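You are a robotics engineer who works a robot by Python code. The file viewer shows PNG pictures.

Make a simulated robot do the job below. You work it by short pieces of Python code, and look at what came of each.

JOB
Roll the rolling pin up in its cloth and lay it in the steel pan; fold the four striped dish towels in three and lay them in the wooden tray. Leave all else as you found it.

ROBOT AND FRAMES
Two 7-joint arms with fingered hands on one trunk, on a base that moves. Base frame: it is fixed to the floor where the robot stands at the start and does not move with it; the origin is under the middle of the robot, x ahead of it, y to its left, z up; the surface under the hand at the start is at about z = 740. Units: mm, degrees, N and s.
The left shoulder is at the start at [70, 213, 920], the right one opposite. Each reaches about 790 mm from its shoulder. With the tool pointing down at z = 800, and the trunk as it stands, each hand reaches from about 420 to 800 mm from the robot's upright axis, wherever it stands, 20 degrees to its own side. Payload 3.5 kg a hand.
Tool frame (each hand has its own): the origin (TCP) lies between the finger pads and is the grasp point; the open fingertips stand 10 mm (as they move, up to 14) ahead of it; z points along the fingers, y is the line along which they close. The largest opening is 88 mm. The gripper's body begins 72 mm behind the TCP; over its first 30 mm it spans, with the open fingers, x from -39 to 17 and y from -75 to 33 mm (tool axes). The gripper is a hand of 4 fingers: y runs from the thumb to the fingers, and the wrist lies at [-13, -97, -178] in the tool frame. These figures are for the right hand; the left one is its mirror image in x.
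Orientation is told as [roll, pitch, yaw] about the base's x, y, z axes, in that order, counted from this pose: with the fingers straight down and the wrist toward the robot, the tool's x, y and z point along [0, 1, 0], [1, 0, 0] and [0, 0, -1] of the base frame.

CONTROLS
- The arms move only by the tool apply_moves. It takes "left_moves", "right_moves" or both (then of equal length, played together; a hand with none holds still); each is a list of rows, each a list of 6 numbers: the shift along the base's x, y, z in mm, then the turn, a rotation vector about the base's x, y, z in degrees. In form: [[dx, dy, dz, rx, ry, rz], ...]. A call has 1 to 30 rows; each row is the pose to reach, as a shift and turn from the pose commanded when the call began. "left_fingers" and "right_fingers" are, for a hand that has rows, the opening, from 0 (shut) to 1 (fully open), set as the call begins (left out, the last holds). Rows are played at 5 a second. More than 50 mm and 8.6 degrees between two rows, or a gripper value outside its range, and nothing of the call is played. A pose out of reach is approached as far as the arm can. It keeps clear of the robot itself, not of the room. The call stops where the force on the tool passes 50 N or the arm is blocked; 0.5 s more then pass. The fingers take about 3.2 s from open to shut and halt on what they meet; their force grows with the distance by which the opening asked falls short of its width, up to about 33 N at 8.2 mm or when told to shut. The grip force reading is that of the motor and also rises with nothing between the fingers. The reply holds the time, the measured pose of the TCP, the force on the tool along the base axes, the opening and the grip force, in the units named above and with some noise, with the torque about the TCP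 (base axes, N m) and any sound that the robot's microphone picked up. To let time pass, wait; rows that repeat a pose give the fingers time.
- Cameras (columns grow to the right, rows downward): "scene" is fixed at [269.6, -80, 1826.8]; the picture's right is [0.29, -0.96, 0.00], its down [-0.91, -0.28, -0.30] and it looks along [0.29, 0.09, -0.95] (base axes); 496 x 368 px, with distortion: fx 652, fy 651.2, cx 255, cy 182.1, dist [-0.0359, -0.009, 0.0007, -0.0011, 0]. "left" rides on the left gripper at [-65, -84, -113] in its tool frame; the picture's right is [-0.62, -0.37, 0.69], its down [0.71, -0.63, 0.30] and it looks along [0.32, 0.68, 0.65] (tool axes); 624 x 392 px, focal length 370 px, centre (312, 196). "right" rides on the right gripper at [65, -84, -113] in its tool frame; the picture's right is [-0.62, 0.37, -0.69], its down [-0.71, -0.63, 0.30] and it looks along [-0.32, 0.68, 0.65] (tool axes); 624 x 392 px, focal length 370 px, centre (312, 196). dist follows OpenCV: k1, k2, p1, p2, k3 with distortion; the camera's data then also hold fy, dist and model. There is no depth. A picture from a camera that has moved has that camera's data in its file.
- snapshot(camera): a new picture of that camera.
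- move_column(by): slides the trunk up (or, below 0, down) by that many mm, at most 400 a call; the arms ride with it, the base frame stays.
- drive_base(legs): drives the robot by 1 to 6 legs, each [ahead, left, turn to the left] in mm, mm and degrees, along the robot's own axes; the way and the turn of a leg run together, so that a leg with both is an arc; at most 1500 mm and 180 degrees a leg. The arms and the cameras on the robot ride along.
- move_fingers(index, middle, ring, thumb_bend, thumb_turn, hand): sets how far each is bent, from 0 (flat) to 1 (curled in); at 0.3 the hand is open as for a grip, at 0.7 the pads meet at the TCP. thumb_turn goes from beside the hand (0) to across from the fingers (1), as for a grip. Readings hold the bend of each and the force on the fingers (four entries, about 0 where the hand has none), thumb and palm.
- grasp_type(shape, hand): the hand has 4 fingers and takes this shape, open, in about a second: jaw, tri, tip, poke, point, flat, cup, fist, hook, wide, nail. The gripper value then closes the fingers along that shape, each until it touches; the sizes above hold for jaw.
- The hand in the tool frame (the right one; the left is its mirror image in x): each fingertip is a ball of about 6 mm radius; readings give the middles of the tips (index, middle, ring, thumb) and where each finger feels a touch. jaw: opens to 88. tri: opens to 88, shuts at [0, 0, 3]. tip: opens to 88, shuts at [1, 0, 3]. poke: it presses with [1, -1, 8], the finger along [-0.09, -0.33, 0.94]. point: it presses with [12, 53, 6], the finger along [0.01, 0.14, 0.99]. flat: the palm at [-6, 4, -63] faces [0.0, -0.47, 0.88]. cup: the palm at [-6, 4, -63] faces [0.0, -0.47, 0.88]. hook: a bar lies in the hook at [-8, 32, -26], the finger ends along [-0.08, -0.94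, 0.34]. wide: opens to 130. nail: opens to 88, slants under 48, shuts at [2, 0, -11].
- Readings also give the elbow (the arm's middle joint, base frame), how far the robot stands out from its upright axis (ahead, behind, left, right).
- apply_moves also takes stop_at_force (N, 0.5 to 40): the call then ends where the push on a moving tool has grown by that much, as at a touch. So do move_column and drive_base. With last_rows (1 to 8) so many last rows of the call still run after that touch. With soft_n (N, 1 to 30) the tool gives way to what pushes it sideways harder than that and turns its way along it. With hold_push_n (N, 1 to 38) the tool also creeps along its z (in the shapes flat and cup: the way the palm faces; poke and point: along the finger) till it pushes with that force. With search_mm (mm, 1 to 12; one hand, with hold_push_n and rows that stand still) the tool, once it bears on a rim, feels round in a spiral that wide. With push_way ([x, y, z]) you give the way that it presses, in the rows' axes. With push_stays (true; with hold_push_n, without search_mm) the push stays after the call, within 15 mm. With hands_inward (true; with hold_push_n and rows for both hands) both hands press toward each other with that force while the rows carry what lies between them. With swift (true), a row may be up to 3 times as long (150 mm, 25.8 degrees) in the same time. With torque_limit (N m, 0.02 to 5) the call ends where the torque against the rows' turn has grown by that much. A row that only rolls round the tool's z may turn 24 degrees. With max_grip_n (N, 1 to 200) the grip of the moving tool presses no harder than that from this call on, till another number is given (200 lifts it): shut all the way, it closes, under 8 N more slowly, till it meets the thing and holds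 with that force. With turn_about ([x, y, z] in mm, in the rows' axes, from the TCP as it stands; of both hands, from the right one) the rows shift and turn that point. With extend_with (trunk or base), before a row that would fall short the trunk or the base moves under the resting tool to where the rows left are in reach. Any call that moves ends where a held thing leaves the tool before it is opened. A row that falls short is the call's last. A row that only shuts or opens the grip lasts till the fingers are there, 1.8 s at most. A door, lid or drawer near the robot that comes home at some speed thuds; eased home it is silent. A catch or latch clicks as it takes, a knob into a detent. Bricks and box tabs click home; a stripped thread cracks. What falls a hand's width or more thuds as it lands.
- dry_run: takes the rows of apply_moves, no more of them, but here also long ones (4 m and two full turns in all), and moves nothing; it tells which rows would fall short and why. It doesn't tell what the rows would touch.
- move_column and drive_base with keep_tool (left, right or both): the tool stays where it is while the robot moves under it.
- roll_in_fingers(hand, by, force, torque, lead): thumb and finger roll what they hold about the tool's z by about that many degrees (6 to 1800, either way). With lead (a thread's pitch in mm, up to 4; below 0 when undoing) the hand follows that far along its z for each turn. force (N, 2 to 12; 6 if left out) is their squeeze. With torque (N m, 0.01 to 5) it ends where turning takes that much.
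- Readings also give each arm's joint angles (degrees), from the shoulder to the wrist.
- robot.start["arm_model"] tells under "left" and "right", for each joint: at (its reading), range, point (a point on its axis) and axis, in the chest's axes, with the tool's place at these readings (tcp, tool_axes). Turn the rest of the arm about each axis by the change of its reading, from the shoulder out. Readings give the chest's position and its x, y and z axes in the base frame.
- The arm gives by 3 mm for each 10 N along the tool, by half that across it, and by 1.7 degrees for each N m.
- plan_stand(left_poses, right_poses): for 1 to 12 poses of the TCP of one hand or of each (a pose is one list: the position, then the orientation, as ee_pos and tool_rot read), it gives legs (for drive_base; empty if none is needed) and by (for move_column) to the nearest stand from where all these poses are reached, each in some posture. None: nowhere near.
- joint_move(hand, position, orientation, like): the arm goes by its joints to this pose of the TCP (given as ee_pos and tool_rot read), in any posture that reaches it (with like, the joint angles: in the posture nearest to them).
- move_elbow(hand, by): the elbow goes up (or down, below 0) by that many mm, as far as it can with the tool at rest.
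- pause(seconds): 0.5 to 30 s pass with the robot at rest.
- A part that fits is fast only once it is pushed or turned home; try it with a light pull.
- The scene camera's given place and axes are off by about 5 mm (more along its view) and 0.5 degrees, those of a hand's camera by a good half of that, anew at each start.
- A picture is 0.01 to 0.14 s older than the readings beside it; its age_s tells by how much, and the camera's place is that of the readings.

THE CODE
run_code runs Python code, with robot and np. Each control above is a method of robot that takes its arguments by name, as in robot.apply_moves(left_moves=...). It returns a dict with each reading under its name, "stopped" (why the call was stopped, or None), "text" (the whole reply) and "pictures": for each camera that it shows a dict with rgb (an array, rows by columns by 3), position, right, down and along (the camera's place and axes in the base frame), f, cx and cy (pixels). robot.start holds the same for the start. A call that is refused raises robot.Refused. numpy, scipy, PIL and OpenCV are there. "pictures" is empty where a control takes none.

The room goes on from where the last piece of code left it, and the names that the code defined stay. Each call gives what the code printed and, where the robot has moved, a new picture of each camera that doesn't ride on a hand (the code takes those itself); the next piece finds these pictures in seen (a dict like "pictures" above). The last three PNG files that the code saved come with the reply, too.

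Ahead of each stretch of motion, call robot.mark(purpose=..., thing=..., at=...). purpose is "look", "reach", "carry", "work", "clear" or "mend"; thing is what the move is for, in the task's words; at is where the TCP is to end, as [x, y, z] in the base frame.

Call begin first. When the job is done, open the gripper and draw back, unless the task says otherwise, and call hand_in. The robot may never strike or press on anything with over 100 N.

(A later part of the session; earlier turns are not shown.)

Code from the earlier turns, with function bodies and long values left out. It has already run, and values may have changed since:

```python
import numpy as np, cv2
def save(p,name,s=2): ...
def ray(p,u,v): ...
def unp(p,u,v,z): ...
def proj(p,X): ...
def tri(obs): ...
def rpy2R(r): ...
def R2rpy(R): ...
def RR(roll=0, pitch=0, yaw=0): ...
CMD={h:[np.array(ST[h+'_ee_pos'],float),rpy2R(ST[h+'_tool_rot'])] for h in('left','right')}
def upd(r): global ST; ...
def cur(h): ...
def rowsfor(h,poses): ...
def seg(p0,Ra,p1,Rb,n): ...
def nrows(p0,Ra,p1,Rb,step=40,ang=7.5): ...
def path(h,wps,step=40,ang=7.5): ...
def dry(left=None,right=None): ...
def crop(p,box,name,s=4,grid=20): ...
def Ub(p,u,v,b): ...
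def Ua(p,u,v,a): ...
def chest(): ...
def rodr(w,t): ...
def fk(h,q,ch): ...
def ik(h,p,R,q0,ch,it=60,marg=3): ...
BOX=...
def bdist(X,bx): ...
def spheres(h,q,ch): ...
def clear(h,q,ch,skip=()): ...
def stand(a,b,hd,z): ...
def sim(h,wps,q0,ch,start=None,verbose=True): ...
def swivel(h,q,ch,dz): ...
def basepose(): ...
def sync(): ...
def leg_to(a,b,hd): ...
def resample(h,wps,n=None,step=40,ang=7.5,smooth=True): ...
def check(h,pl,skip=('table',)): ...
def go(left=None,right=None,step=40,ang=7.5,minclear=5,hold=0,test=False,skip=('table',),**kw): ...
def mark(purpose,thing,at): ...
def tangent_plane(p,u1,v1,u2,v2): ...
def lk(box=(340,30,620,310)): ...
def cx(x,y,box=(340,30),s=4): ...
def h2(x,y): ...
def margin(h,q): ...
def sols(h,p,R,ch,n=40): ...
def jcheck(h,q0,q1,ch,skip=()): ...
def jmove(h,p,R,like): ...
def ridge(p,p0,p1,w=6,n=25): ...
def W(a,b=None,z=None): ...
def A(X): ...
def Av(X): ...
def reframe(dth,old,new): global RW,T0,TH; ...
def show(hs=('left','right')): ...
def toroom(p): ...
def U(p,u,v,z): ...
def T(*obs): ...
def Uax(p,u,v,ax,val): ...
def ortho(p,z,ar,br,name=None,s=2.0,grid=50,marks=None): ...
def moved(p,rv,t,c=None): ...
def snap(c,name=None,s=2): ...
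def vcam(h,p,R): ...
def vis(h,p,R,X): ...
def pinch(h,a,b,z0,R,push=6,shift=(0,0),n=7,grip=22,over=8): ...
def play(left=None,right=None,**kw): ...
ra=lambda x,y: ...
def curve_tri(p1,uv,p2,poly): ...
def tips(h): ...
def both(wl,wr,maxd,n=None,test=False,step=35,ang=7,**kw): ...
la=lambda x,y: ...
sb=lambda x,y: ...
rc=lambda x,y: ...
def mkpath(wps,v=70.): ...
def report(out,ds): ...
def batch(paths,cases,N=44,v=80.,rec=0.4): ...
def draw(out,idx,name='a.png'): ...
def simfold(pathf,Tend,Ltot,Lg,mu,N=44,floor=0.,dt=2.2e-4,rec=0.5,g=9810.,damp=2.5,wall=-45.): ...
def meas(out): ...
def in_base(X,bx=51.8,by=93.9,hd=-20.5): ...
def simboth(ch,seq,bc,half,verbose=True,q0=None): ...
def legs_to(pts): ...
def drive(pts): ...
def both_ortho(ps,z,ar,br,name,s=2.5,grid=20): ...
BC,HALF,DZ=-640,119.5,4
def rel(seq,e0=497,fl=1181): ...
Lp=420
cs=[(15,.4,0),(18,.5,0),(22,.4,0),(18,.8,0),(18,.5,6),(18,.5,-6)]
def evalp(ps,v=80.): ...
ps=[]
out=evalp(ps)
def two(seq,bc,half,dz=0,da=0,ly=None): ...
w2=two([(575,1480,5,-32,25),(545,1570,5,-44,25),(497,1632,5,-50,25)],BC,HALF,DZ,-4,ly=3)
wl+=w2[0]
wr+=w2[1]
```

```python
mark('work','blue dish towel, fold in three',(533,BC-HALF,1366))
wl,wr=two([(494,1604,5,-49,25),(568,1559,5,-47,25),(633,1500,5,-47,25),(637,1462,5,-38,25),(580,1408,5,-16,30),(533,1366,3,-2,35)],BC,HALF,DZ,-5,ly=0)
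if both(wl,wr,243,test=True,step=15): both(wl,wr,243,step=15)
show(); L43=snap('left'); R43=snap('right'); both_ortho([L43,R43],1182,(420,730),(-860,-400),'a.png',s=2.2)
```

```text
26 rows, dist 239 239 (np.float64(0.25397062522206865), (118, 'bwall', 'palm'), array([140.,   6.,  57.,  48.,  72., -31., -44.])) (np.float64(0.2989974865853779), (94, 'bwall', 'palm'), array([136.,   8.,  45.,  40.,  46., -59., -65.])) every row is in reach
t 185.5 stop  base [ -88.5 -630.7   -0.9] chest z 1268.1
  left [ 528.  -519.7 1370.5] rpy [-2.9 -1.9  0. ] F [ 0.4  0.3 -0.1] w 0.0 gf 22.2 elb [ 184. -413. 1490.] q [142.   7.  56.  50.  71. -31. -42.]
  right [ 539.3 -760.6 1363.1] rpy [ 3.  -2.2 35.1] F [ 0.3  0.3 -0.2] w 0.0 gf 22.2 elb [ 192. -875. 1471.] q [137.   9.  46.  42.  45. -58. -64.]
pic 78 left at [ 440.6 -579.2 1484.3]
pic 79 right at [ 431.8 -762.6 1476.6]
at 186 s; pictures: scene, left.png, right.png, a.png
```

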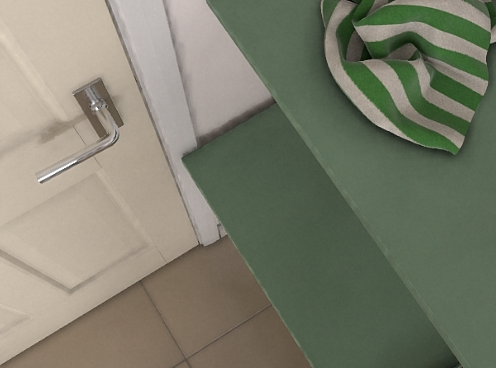

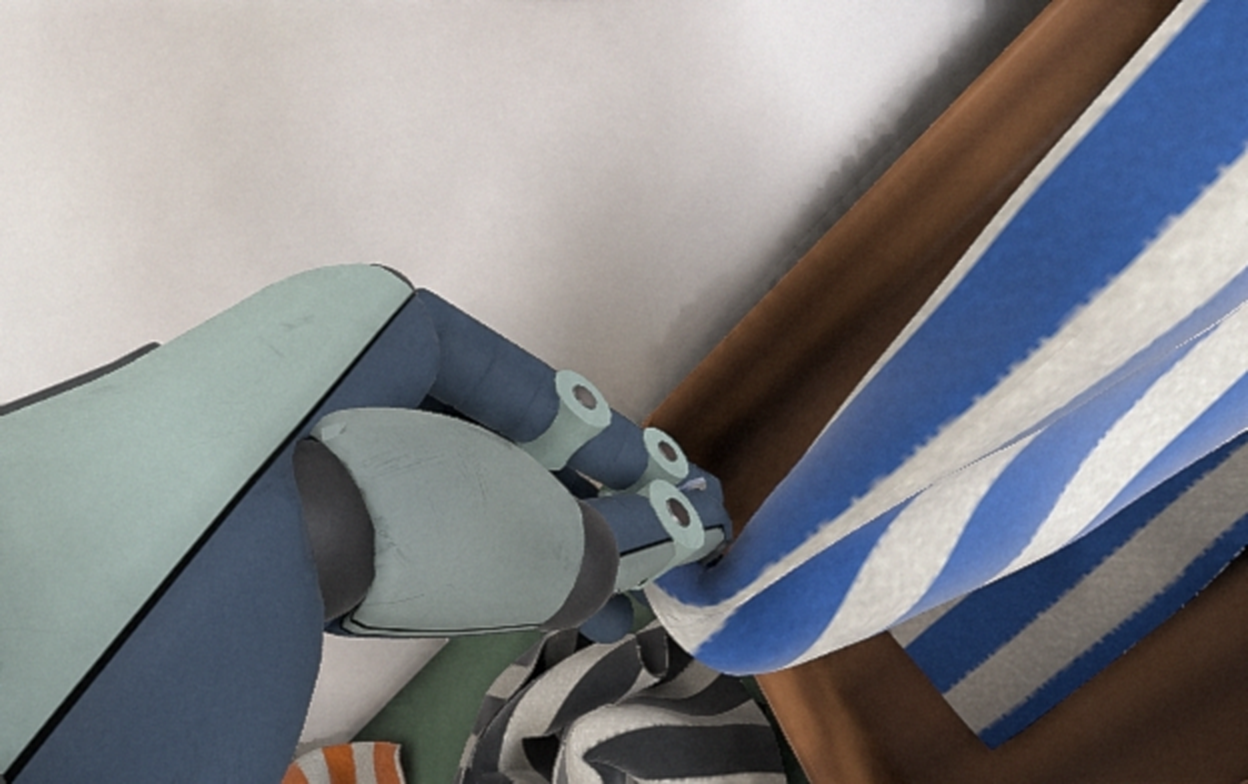

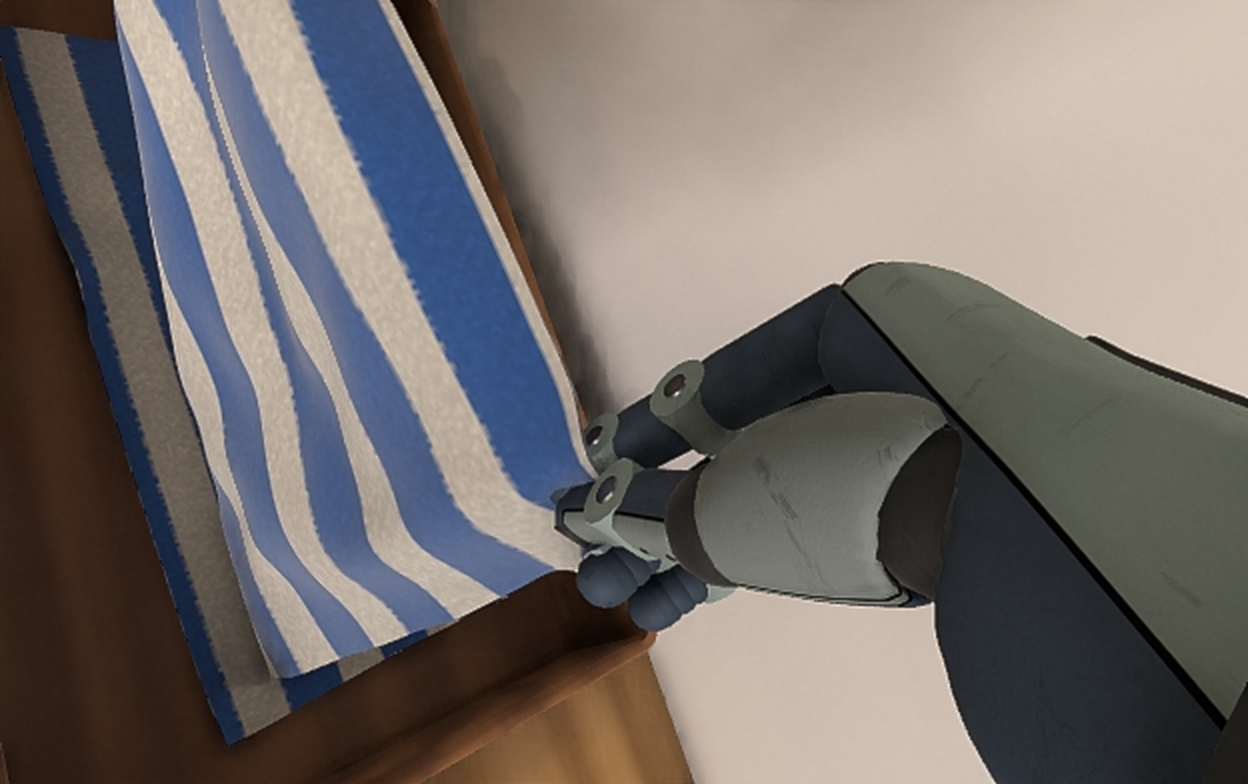

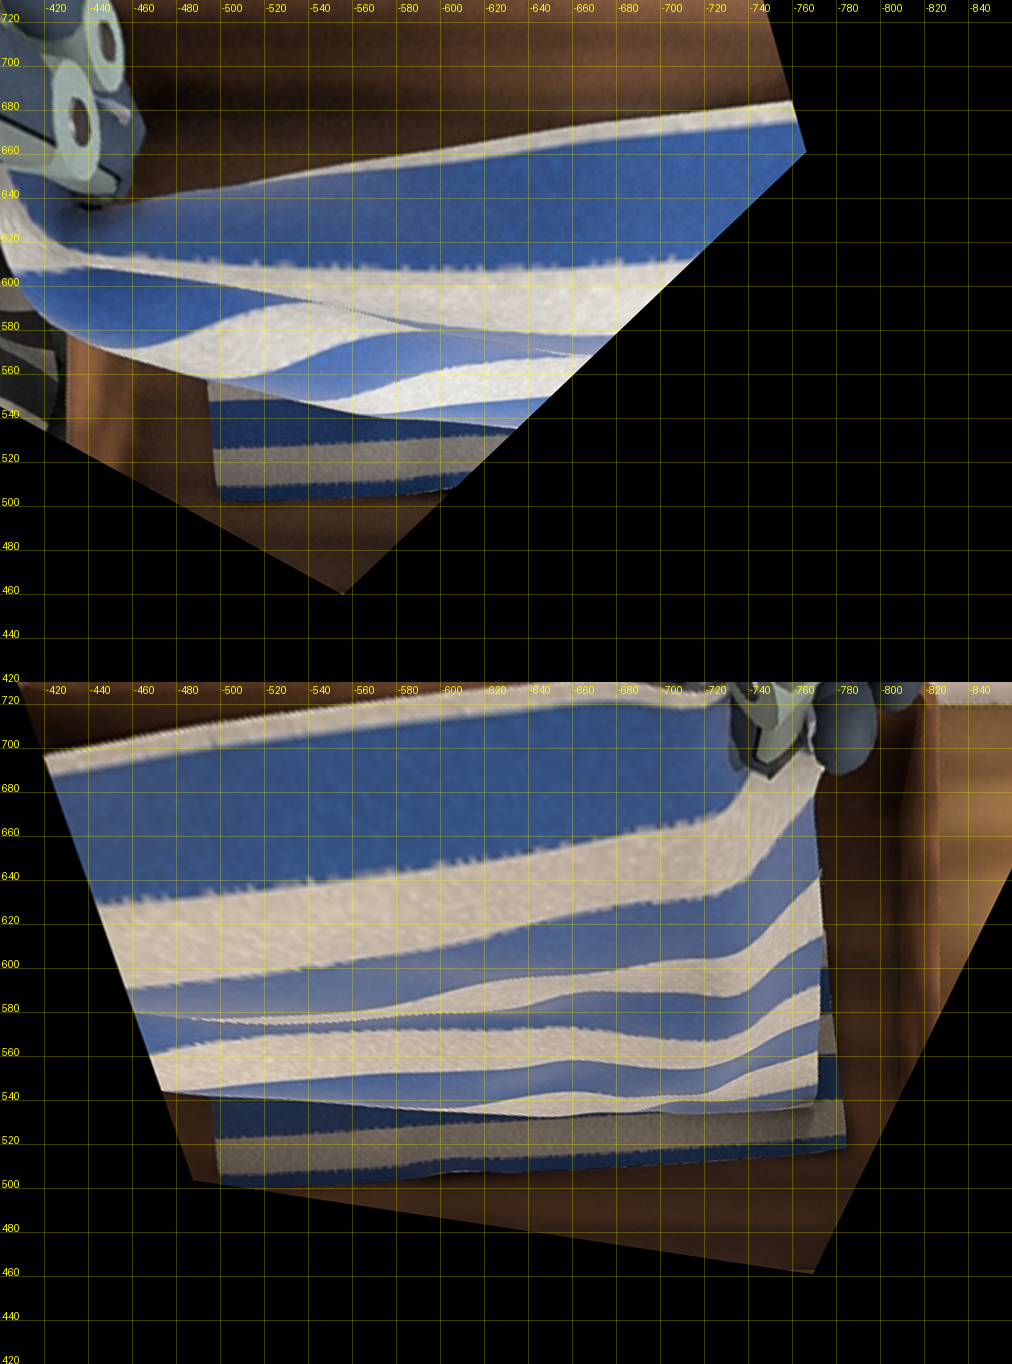

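```python
show()
pl=snap('left','l.png'); pr=snap('right','r.png')
```

```text
t 185.5 stop  base [ -88.5 -630.7   -0.9] chest z 1268.1
  left [ 528.  -519.7 1370.5] rpy [-2.9 -1.9  0. ] F [ 0.4  0.3 -0.1] w 0.0 gf 22.2 elb [ 184. -413. 1490.] q [142.   7.  56.  50.  71. -31. -42.]
  right [ 539.3 -760.6 1363.1] rpy [ 3.  -2.2 35.1] F [ 0.3  0.3 -0.2] w 0.0 gf 22.2 elb [ 192. -875. 1471.] q [137.   9.  46.  42.  45. -58. -64.]
pic 80 left at [ 440.5 -579.  1484.4]
pic 81 right at [ 431.8 -762.6 1476.6]
at 186 s; pictures: l.png, r.png
```

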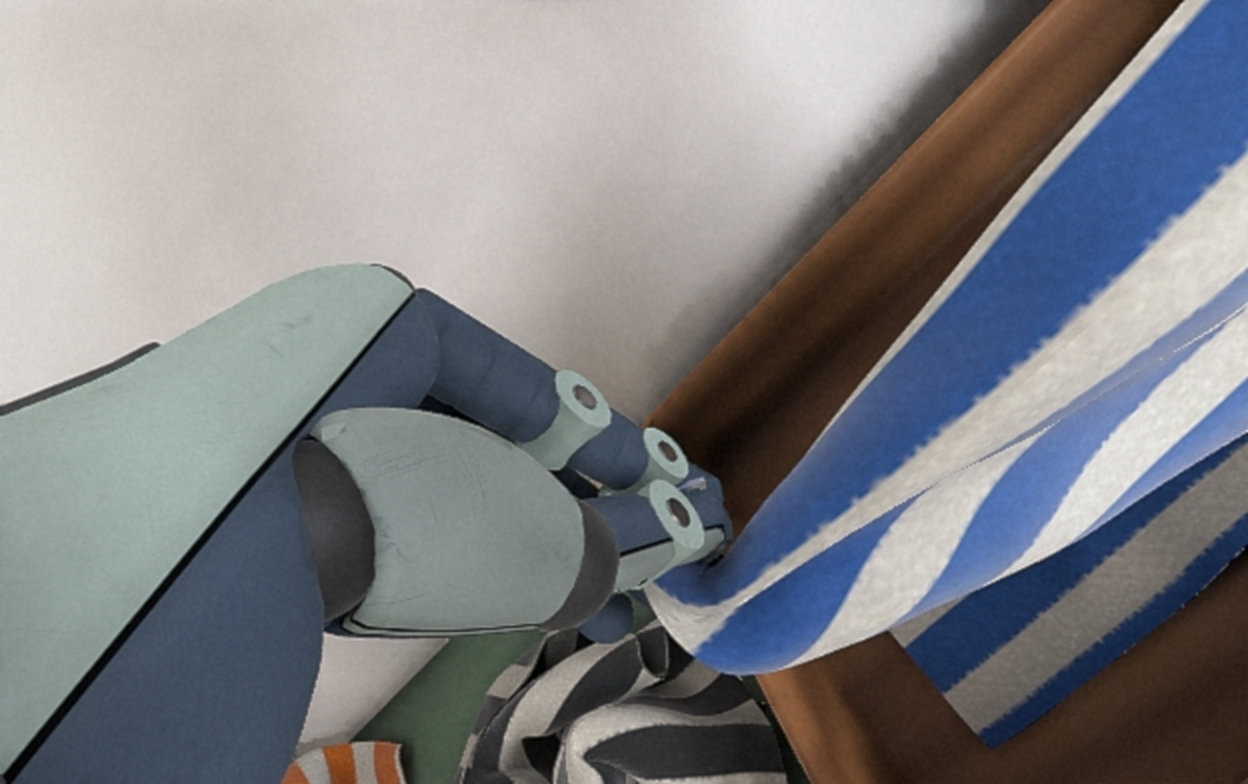

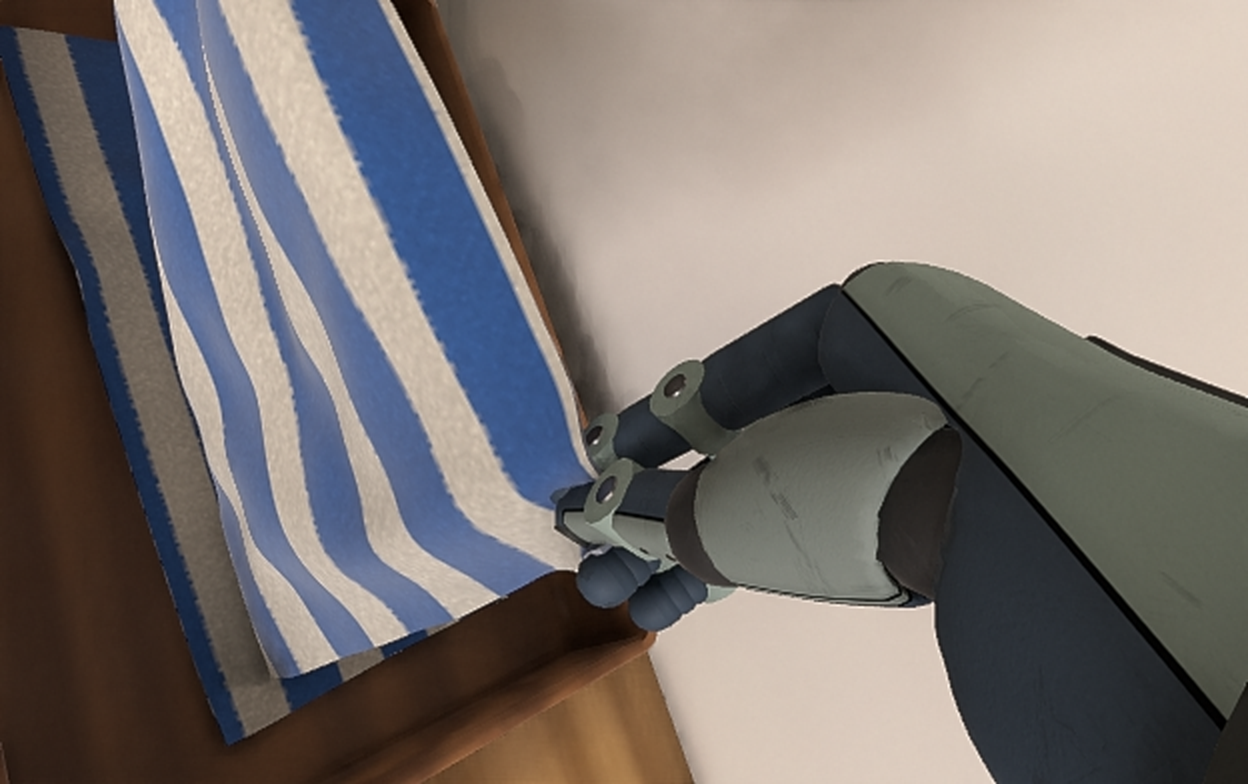

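```python
import time
mark('work','blue striped dish towel',(555,-640,1284))
wl,wr=two([(520,1318,0,-4,28),(545,1290,0,-8,25)],BC,HALF,DZ,-8,ly=0)
r=both(wl,wr,243,step=15)
show()
pl=snap('left','l.png'); pr=snap('right','r.png')
```

```text
t 188.1 stop  base [ -88.5 -630.7   -0.9] chest z 1269.0
  left [ 537.1 -520.2 1293.9] rpy [ 0.  -7.9 -0.1] F [ 0.2  0.4 -0.1] w 0.0 gf 21.6 elb [ 194. -359. 1473.] q [138.  18.  61.  76.  64.  -8. -29.]
  right [ 552.5 -758.8 1285.2] rpy [-0.1 -7.8 25.2] F [-0.1  0.2 -0.5] w 0.0 gf 21.8 elb [ 192. -939. 1452.] q [133.  22.  59.  70.  46. -22. -55.]
pic 82 left at [ 438.9 -585.5 1394.6]
pic 83 right at [ 434.9 -741.5 1385.9]
at 188 s; pictures: scene, l.png, r.png
```

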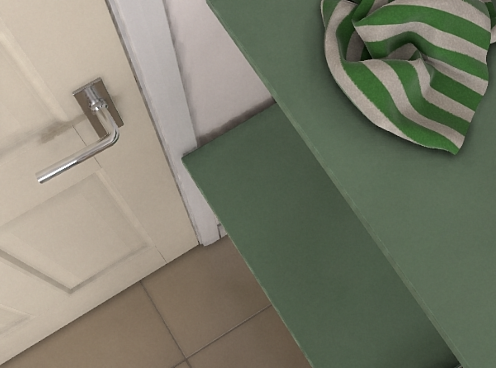

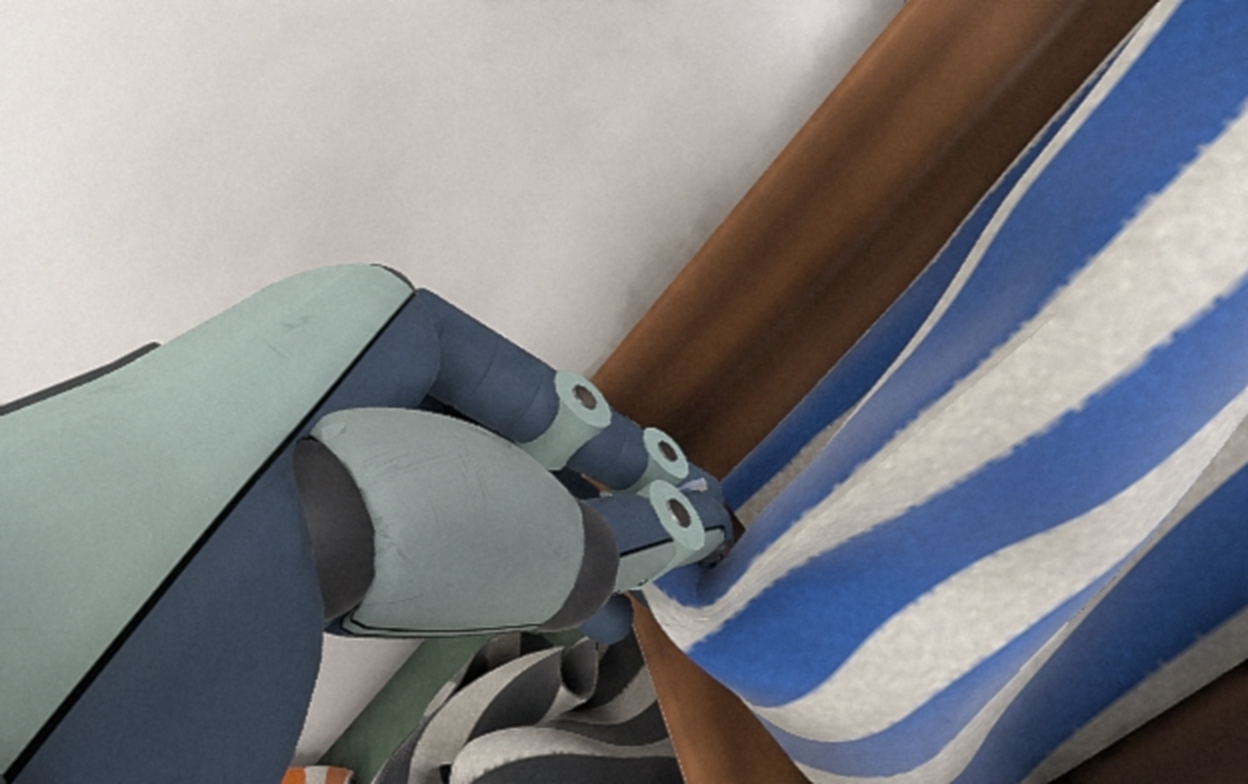

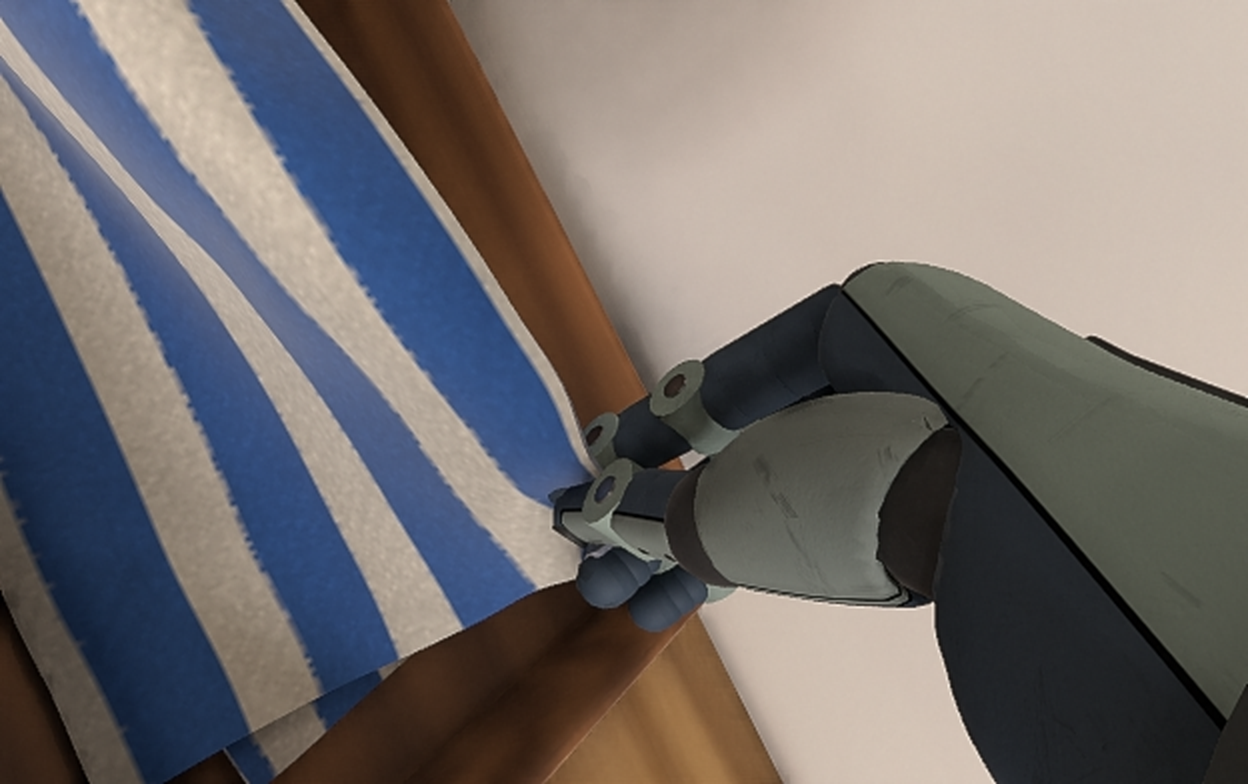

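```python
both_ortho([pl,pr],1190,(450,690),(-830,-440),'o.png')
print(cs,Lp)
```

```text
[(15, 0.4, 0), (18, 0.5, 0), (22, 0.4, 0), (18, 0.8, 0), (18, 0.5, 6), (18, 0.5, -6)] 420
at 188 s; pictures: o.png
```

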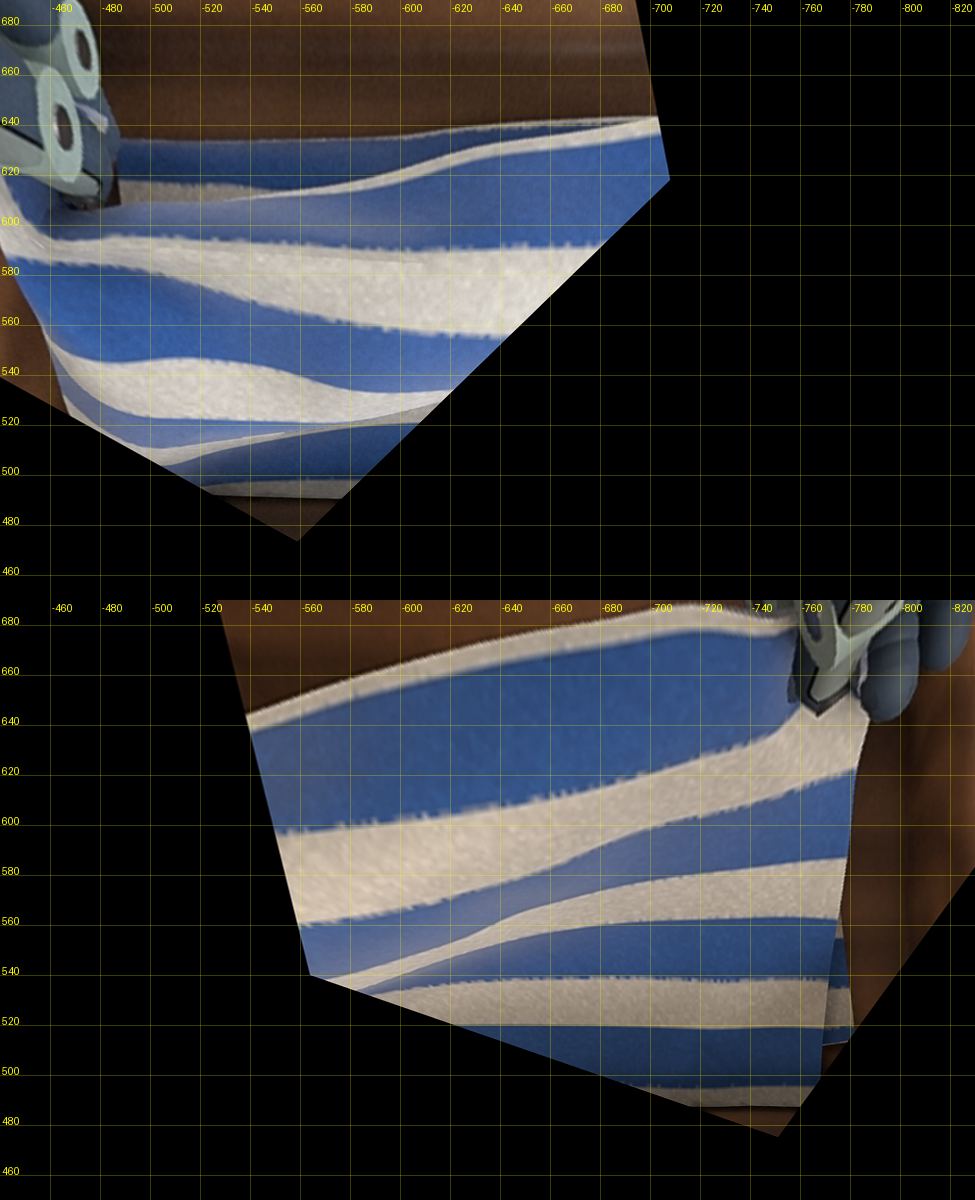

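```python
mark('work','blue striped dish towel',(620,-640,1203))
wl=[(W(574,BC+HALF,1258),RR(0,-9,0)),(W(602,BC+HALF,1226),RR(0,-8,0)),(W(616,BC+HALF,1204),RR(0,-6,0))]
wr=[(W(586,BC-HALF,1252),RR(0,-9,20)),(W(612,BC-HALF,1223),RR(0,-8,15)),(W(625,BC-HALF,1204),RR(0,-6,12))]
print(both(wl,wr,243,step=12,test=True,skip=('tray','shelf')))
print(BOX)
```

```text
11 rows, dist 239 240 (np.float64(0.24990736704156033), (34, 'trayL', 'palm'), array([121.,   9.,  54.,  54.,  53., -10., -36.])) (np.float64(0.2606078449896181), (24, 'trayR', 'palm'), array([119.,   9.,  54.,  48.,  45., -20., -50.])) every row is in reach
True
{'shelf': ([434, -1500, 1148], [760, 560, 1174]), 'lwall': ([-1500, 545, 0], [800, 900, 2500]), 'handle': ([130, 470, 960], [290, 560, 1085]), 'bwall': ([715, -2000, 0], [900, 600, 2500]), 'table': ([345, -222, 715], [720, 522, 740]), 'cork': ([130, -1200, 700], [720, -215, 745]), 'pipes': ([420, -480, 740], [660, -260, 840]), 'tray': ([449, -819, 1170], [456, -453, 1234]), 'trayL': ([449, -460, 1170], [684, -453, 1234]), 'trayR': ([449, -819, 1170], [684, -811, 1234]), 'trayB': ([677, -819, 1170], [684, -453, 1234])}
at 188 s; pictures: scene
```

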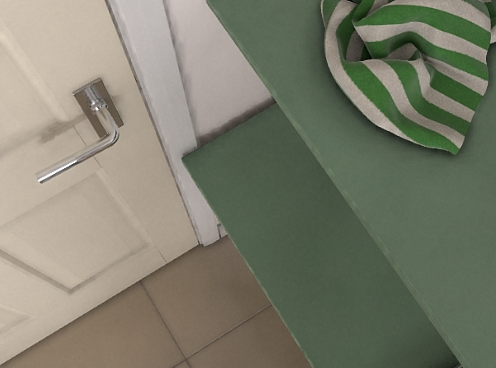

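```python
r=both(wl,wr,243,step=12,skip=('tray','shelf'))
show()
pl=snap('left','l.png'); pr=snap('right','r.png')
both_ortho([pl,pr],1190,(450,690),(-830,-440),'o.png')
```

```text
t 191.4 stop  base [ -88.5 -630.7   -0.9] chest z 1268.7
  left [ 616.8 -519.8 1204. ] rpy [ 0.  -6.  -0.1] F [0.3 0.5 0. ] w 0.0 gf 21.8 elb [ 247. -401. 1412.] q [122.   9.  54.  56.  52. -10. -35.]
  right [ 625.3 -758.7 1203. ] rpy [-0.2 -5.8 11.9] F [ 0.   0.3 -0.6] w 0.0 gf 22.0 elb [ 243. -875. 1399.] q [120.   9.  53.  49.  44. -19. -49.]
pic 84 left at [ 521.4 -585.3 1308.2]
pic 85 right at [ 517.8 -714.6 1307.6]
at 192 s; pictures: scene, l.png, r.png, o.png
```

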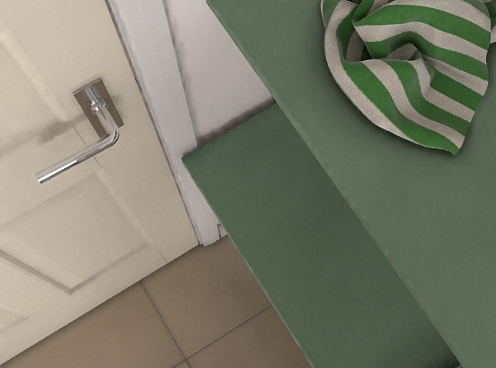

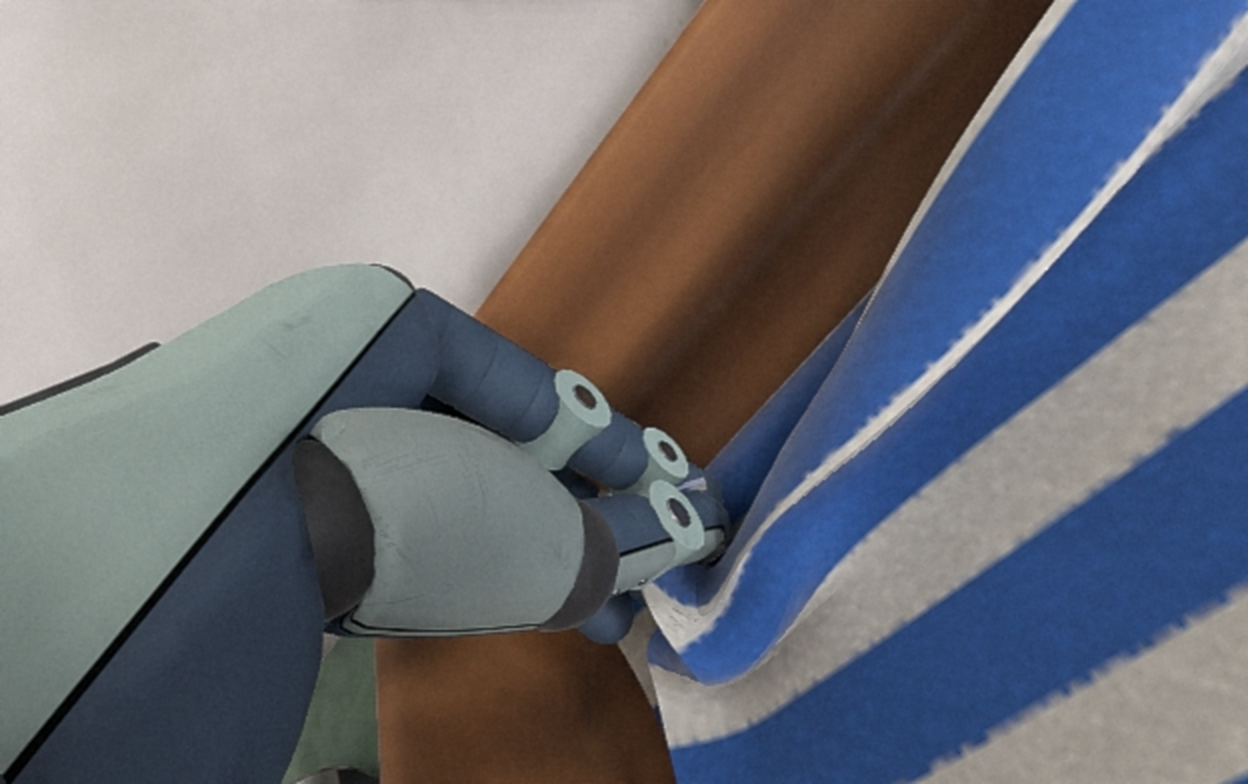

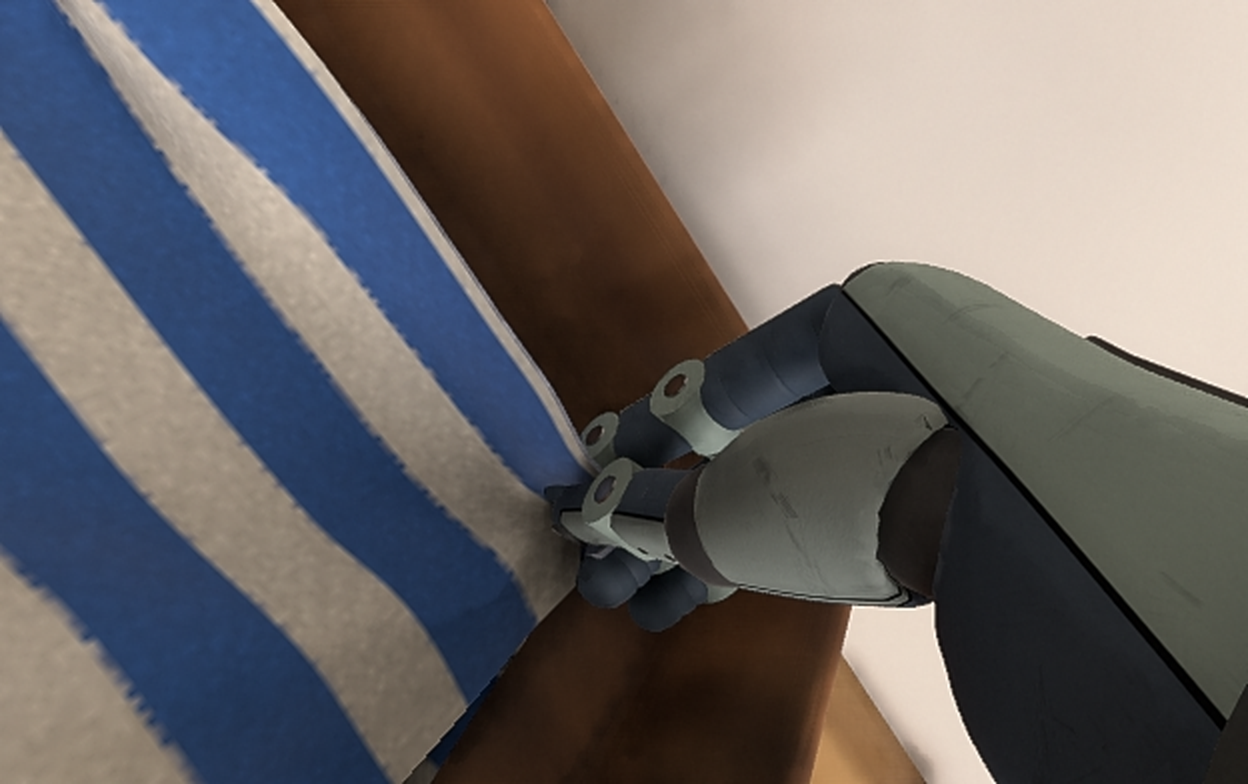

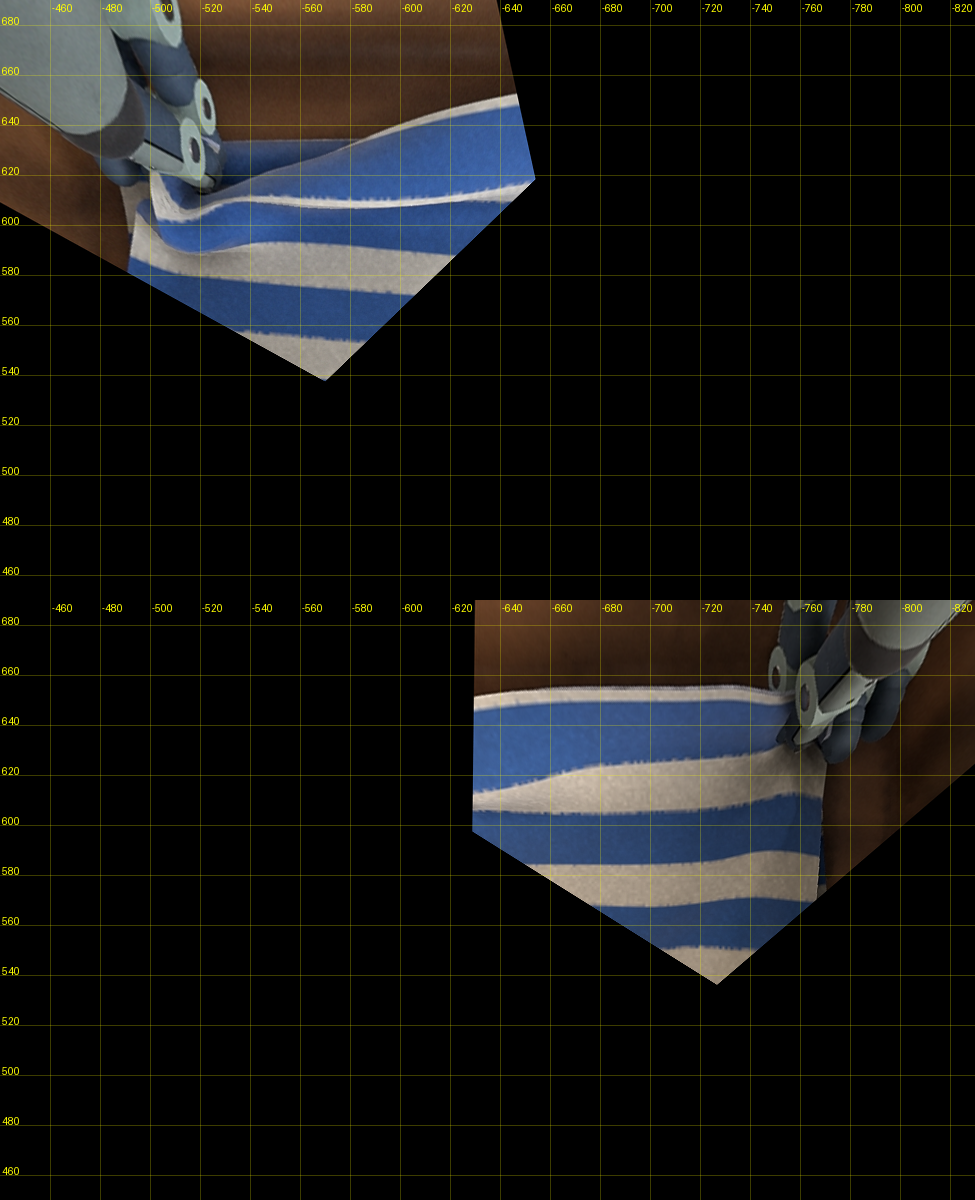

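```python
mark('work','blue striped dish towel',(634,-520,1202))
wl=[(W(627,BC+HALF,1208),RR(0,-4,0)),(W(635,BC+HALF,1203),RR(0,-3,0))]
wr=[(W(625,BC-HALF,1203),RR(0,-5,11)),(W(626,BC-HALF,1202),RR(0,-4,10))]
r=both(wl,wr,243,step=8,skip=('tray','shelf'))
pl=snap('left','l.png')
show()
```

```text
pic 86 left at [ 544.1 -584.8 1312. ]
t 193.3 stop  base [ -88.5 -630.7   -0.9] chest z 1268.8
  left [ 634.4 -519.6 1203.6] rpy [ 0.  -3.4 -0.1] F [0.2 0.  0. ] w 0.0 gf 21.7 elb [ 257. -438. 1392.] q [118.   2.  49.  38.  52. -22. -40.]
  right [ 625.2 -758.9 1201.6] rpy [ 0. -4. 10.] F [ 0.3  0.1 -0.4] w 0.0 gf 21.9 elb [ 246. -861. 1396.] q [119.   6.  51.  45.  46. -22. -48.]
at 193 s; pictures: scene, l.png
```

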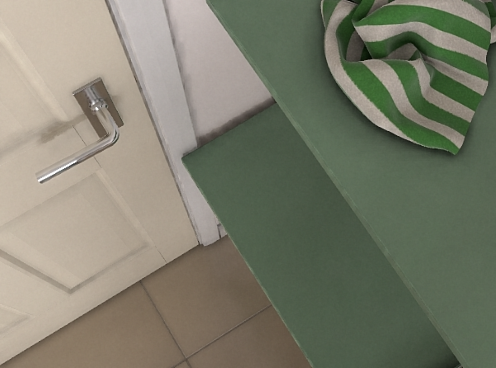

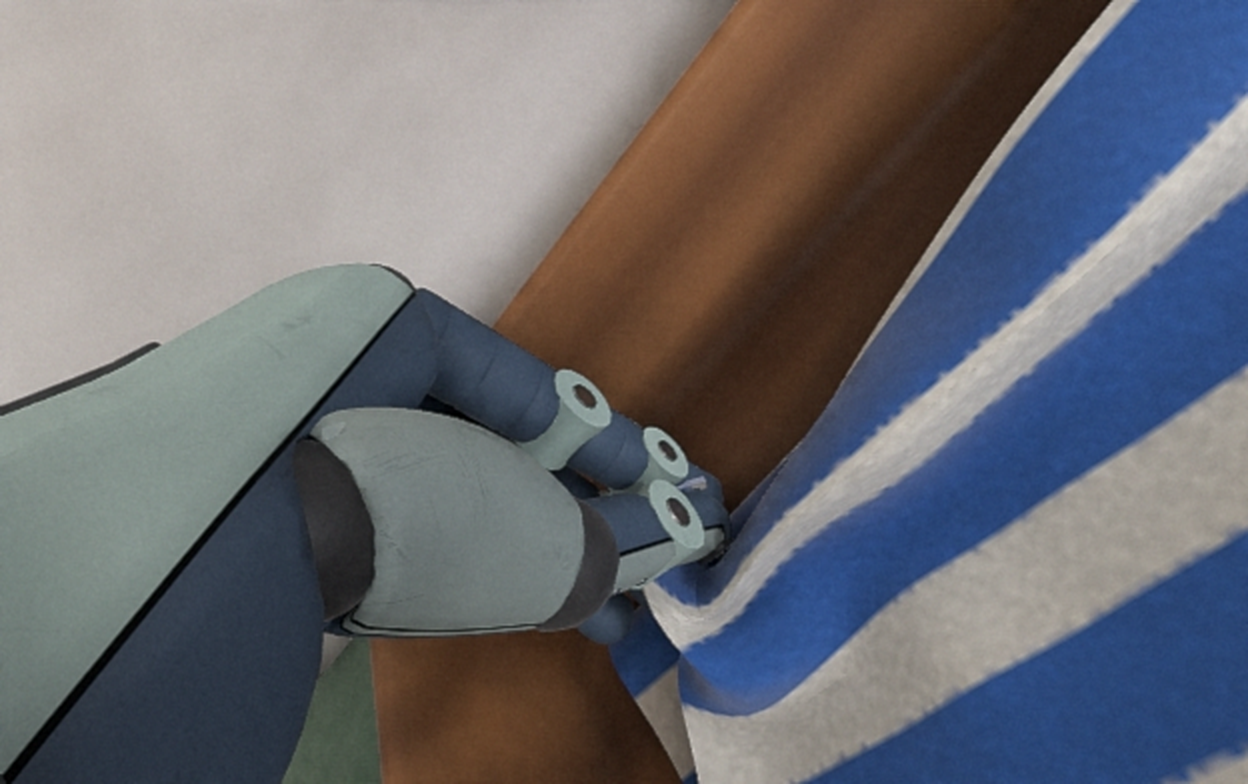

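```python
mark('clear','blue striped dish towel',(560,-640,1380))
r=play(left=[tuple(CMD['left'])]*4,right=[tuple(CMD['right'])]*4,left_fingers=0.3,right_fingers=0.3)
pl=snap('left','l0.png')
wl=[(W(640,BC+HALF,1240),RR(0,-3,0)),(W(625,BC+HALF,1300),RR(0,-3,-10)),(W(560,BC+HALF,1380),RR(0,-3,-30))]
wr=[(W(631,BC-HALF,1240),RR(0,-4,10)),(W(620,BC-HALF,1300),RR(0,-3,18)),(W(560,BC-HALF,1380),RR(0,-3,30))]
r=both(wl,wr,260,step=25,skip=('tray','shelf'))
show()
pl=snap('left','l.png'); pr=snap('right','r.png')
both_ortho([pl,pr],1190,(450,690),(-830,-440),'o.png')
```

```text
pic 87 left at [ 544.3 -585.2 1311.9]
t 197.9 stop  base [ -88.5 -630.7   -0.9] chest z 1267.9
  left [ 558.3 -520.2 1381.5] rpy [  0.1  -3.1 -29.9] F [ 0.2  0.3 -0.3] w 28.2 gf 0.0 elb [ 205. -423. 1470.] q [137.   4.  41.  34.  47. -58. -61.]
  right [ 558.1 -758.5 1379.9] rpy [-0.1 -3.  29.9] F [ 0.2  0.1 -0.2] w 27.2 gf 0.2 elb [ 203. -842. 1462.] q [135.   2.  38.  31.  42. -62. -60.]
pic 88 left at [ 448.4 -531.9 1490. ]
pic 89 right at [ 447.1 -747.  1488.7]
at 198 s; pictures: scene, l.png, r.png, o.png
```

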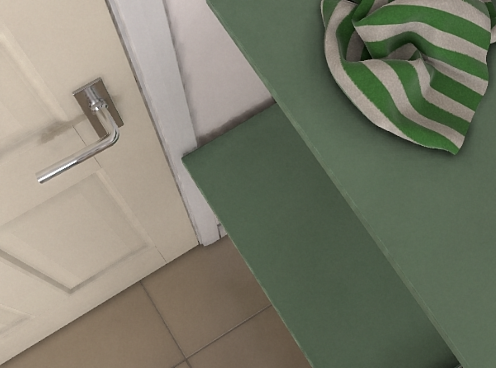

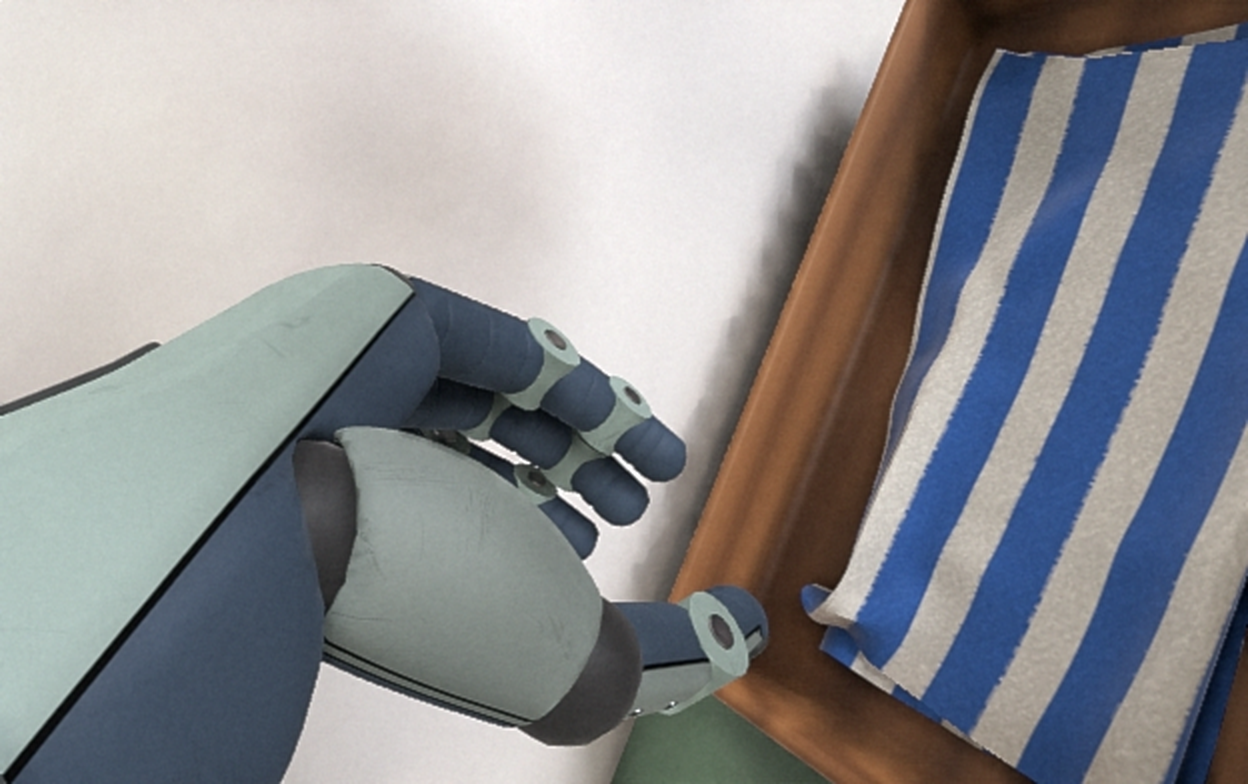

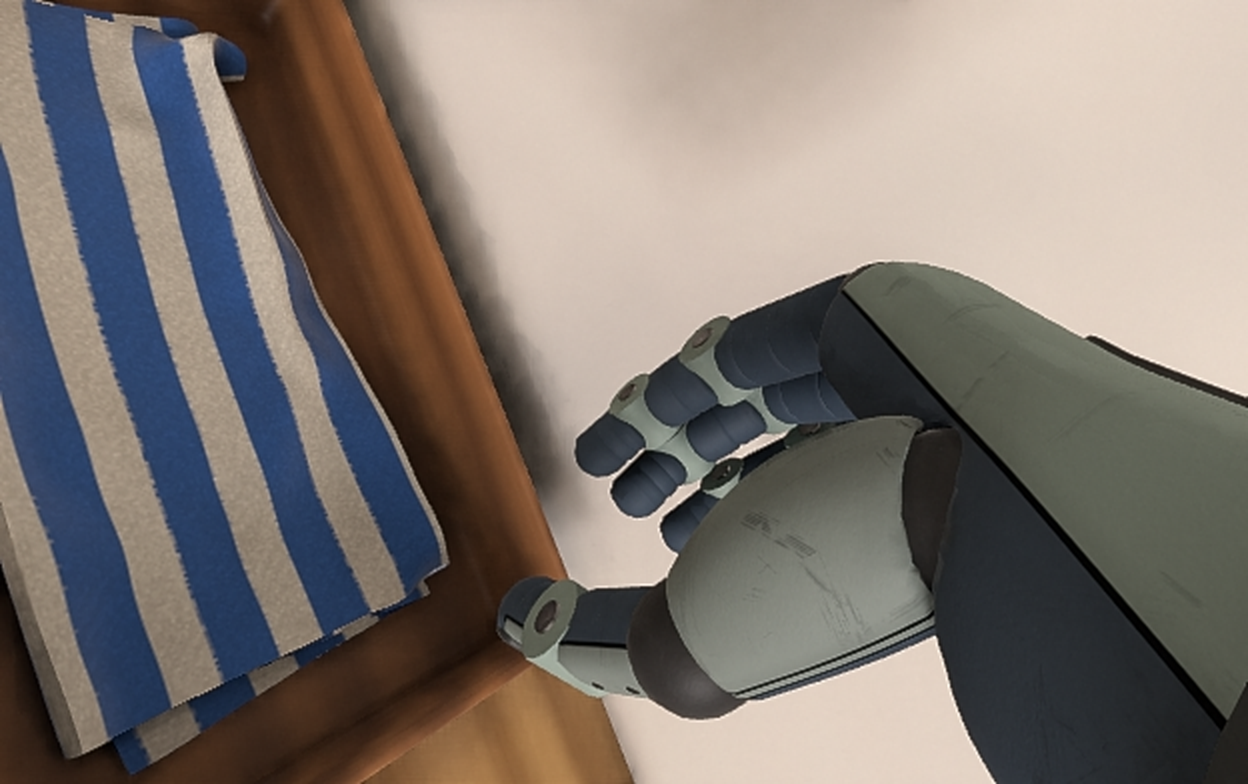

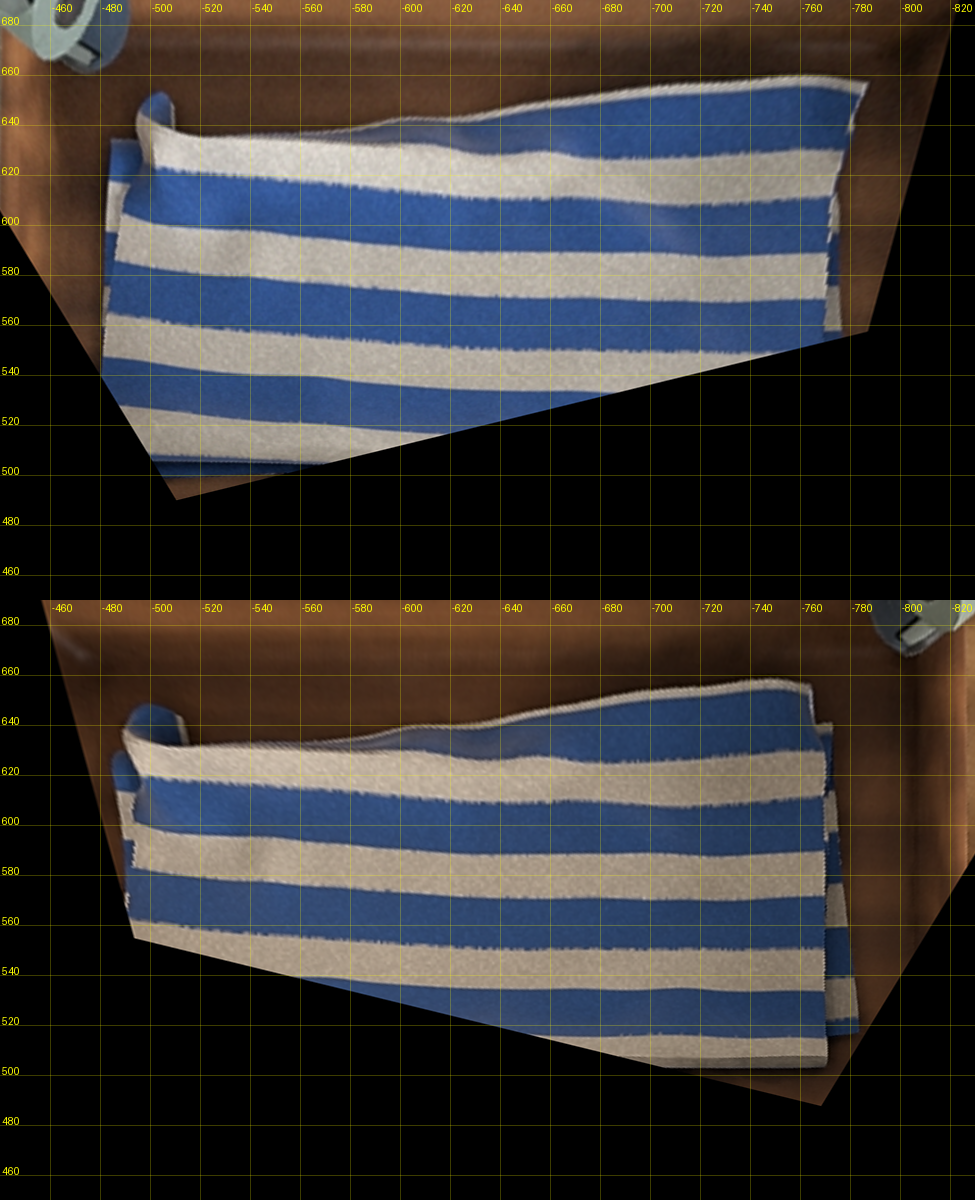

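```python
crop(pl,(370,220,500,370),'c1.png',6); crop(pr,(50,0,180,130),'c2.png',6)
```

```text
at 198 s; pictures: c1.png, c2.png
```

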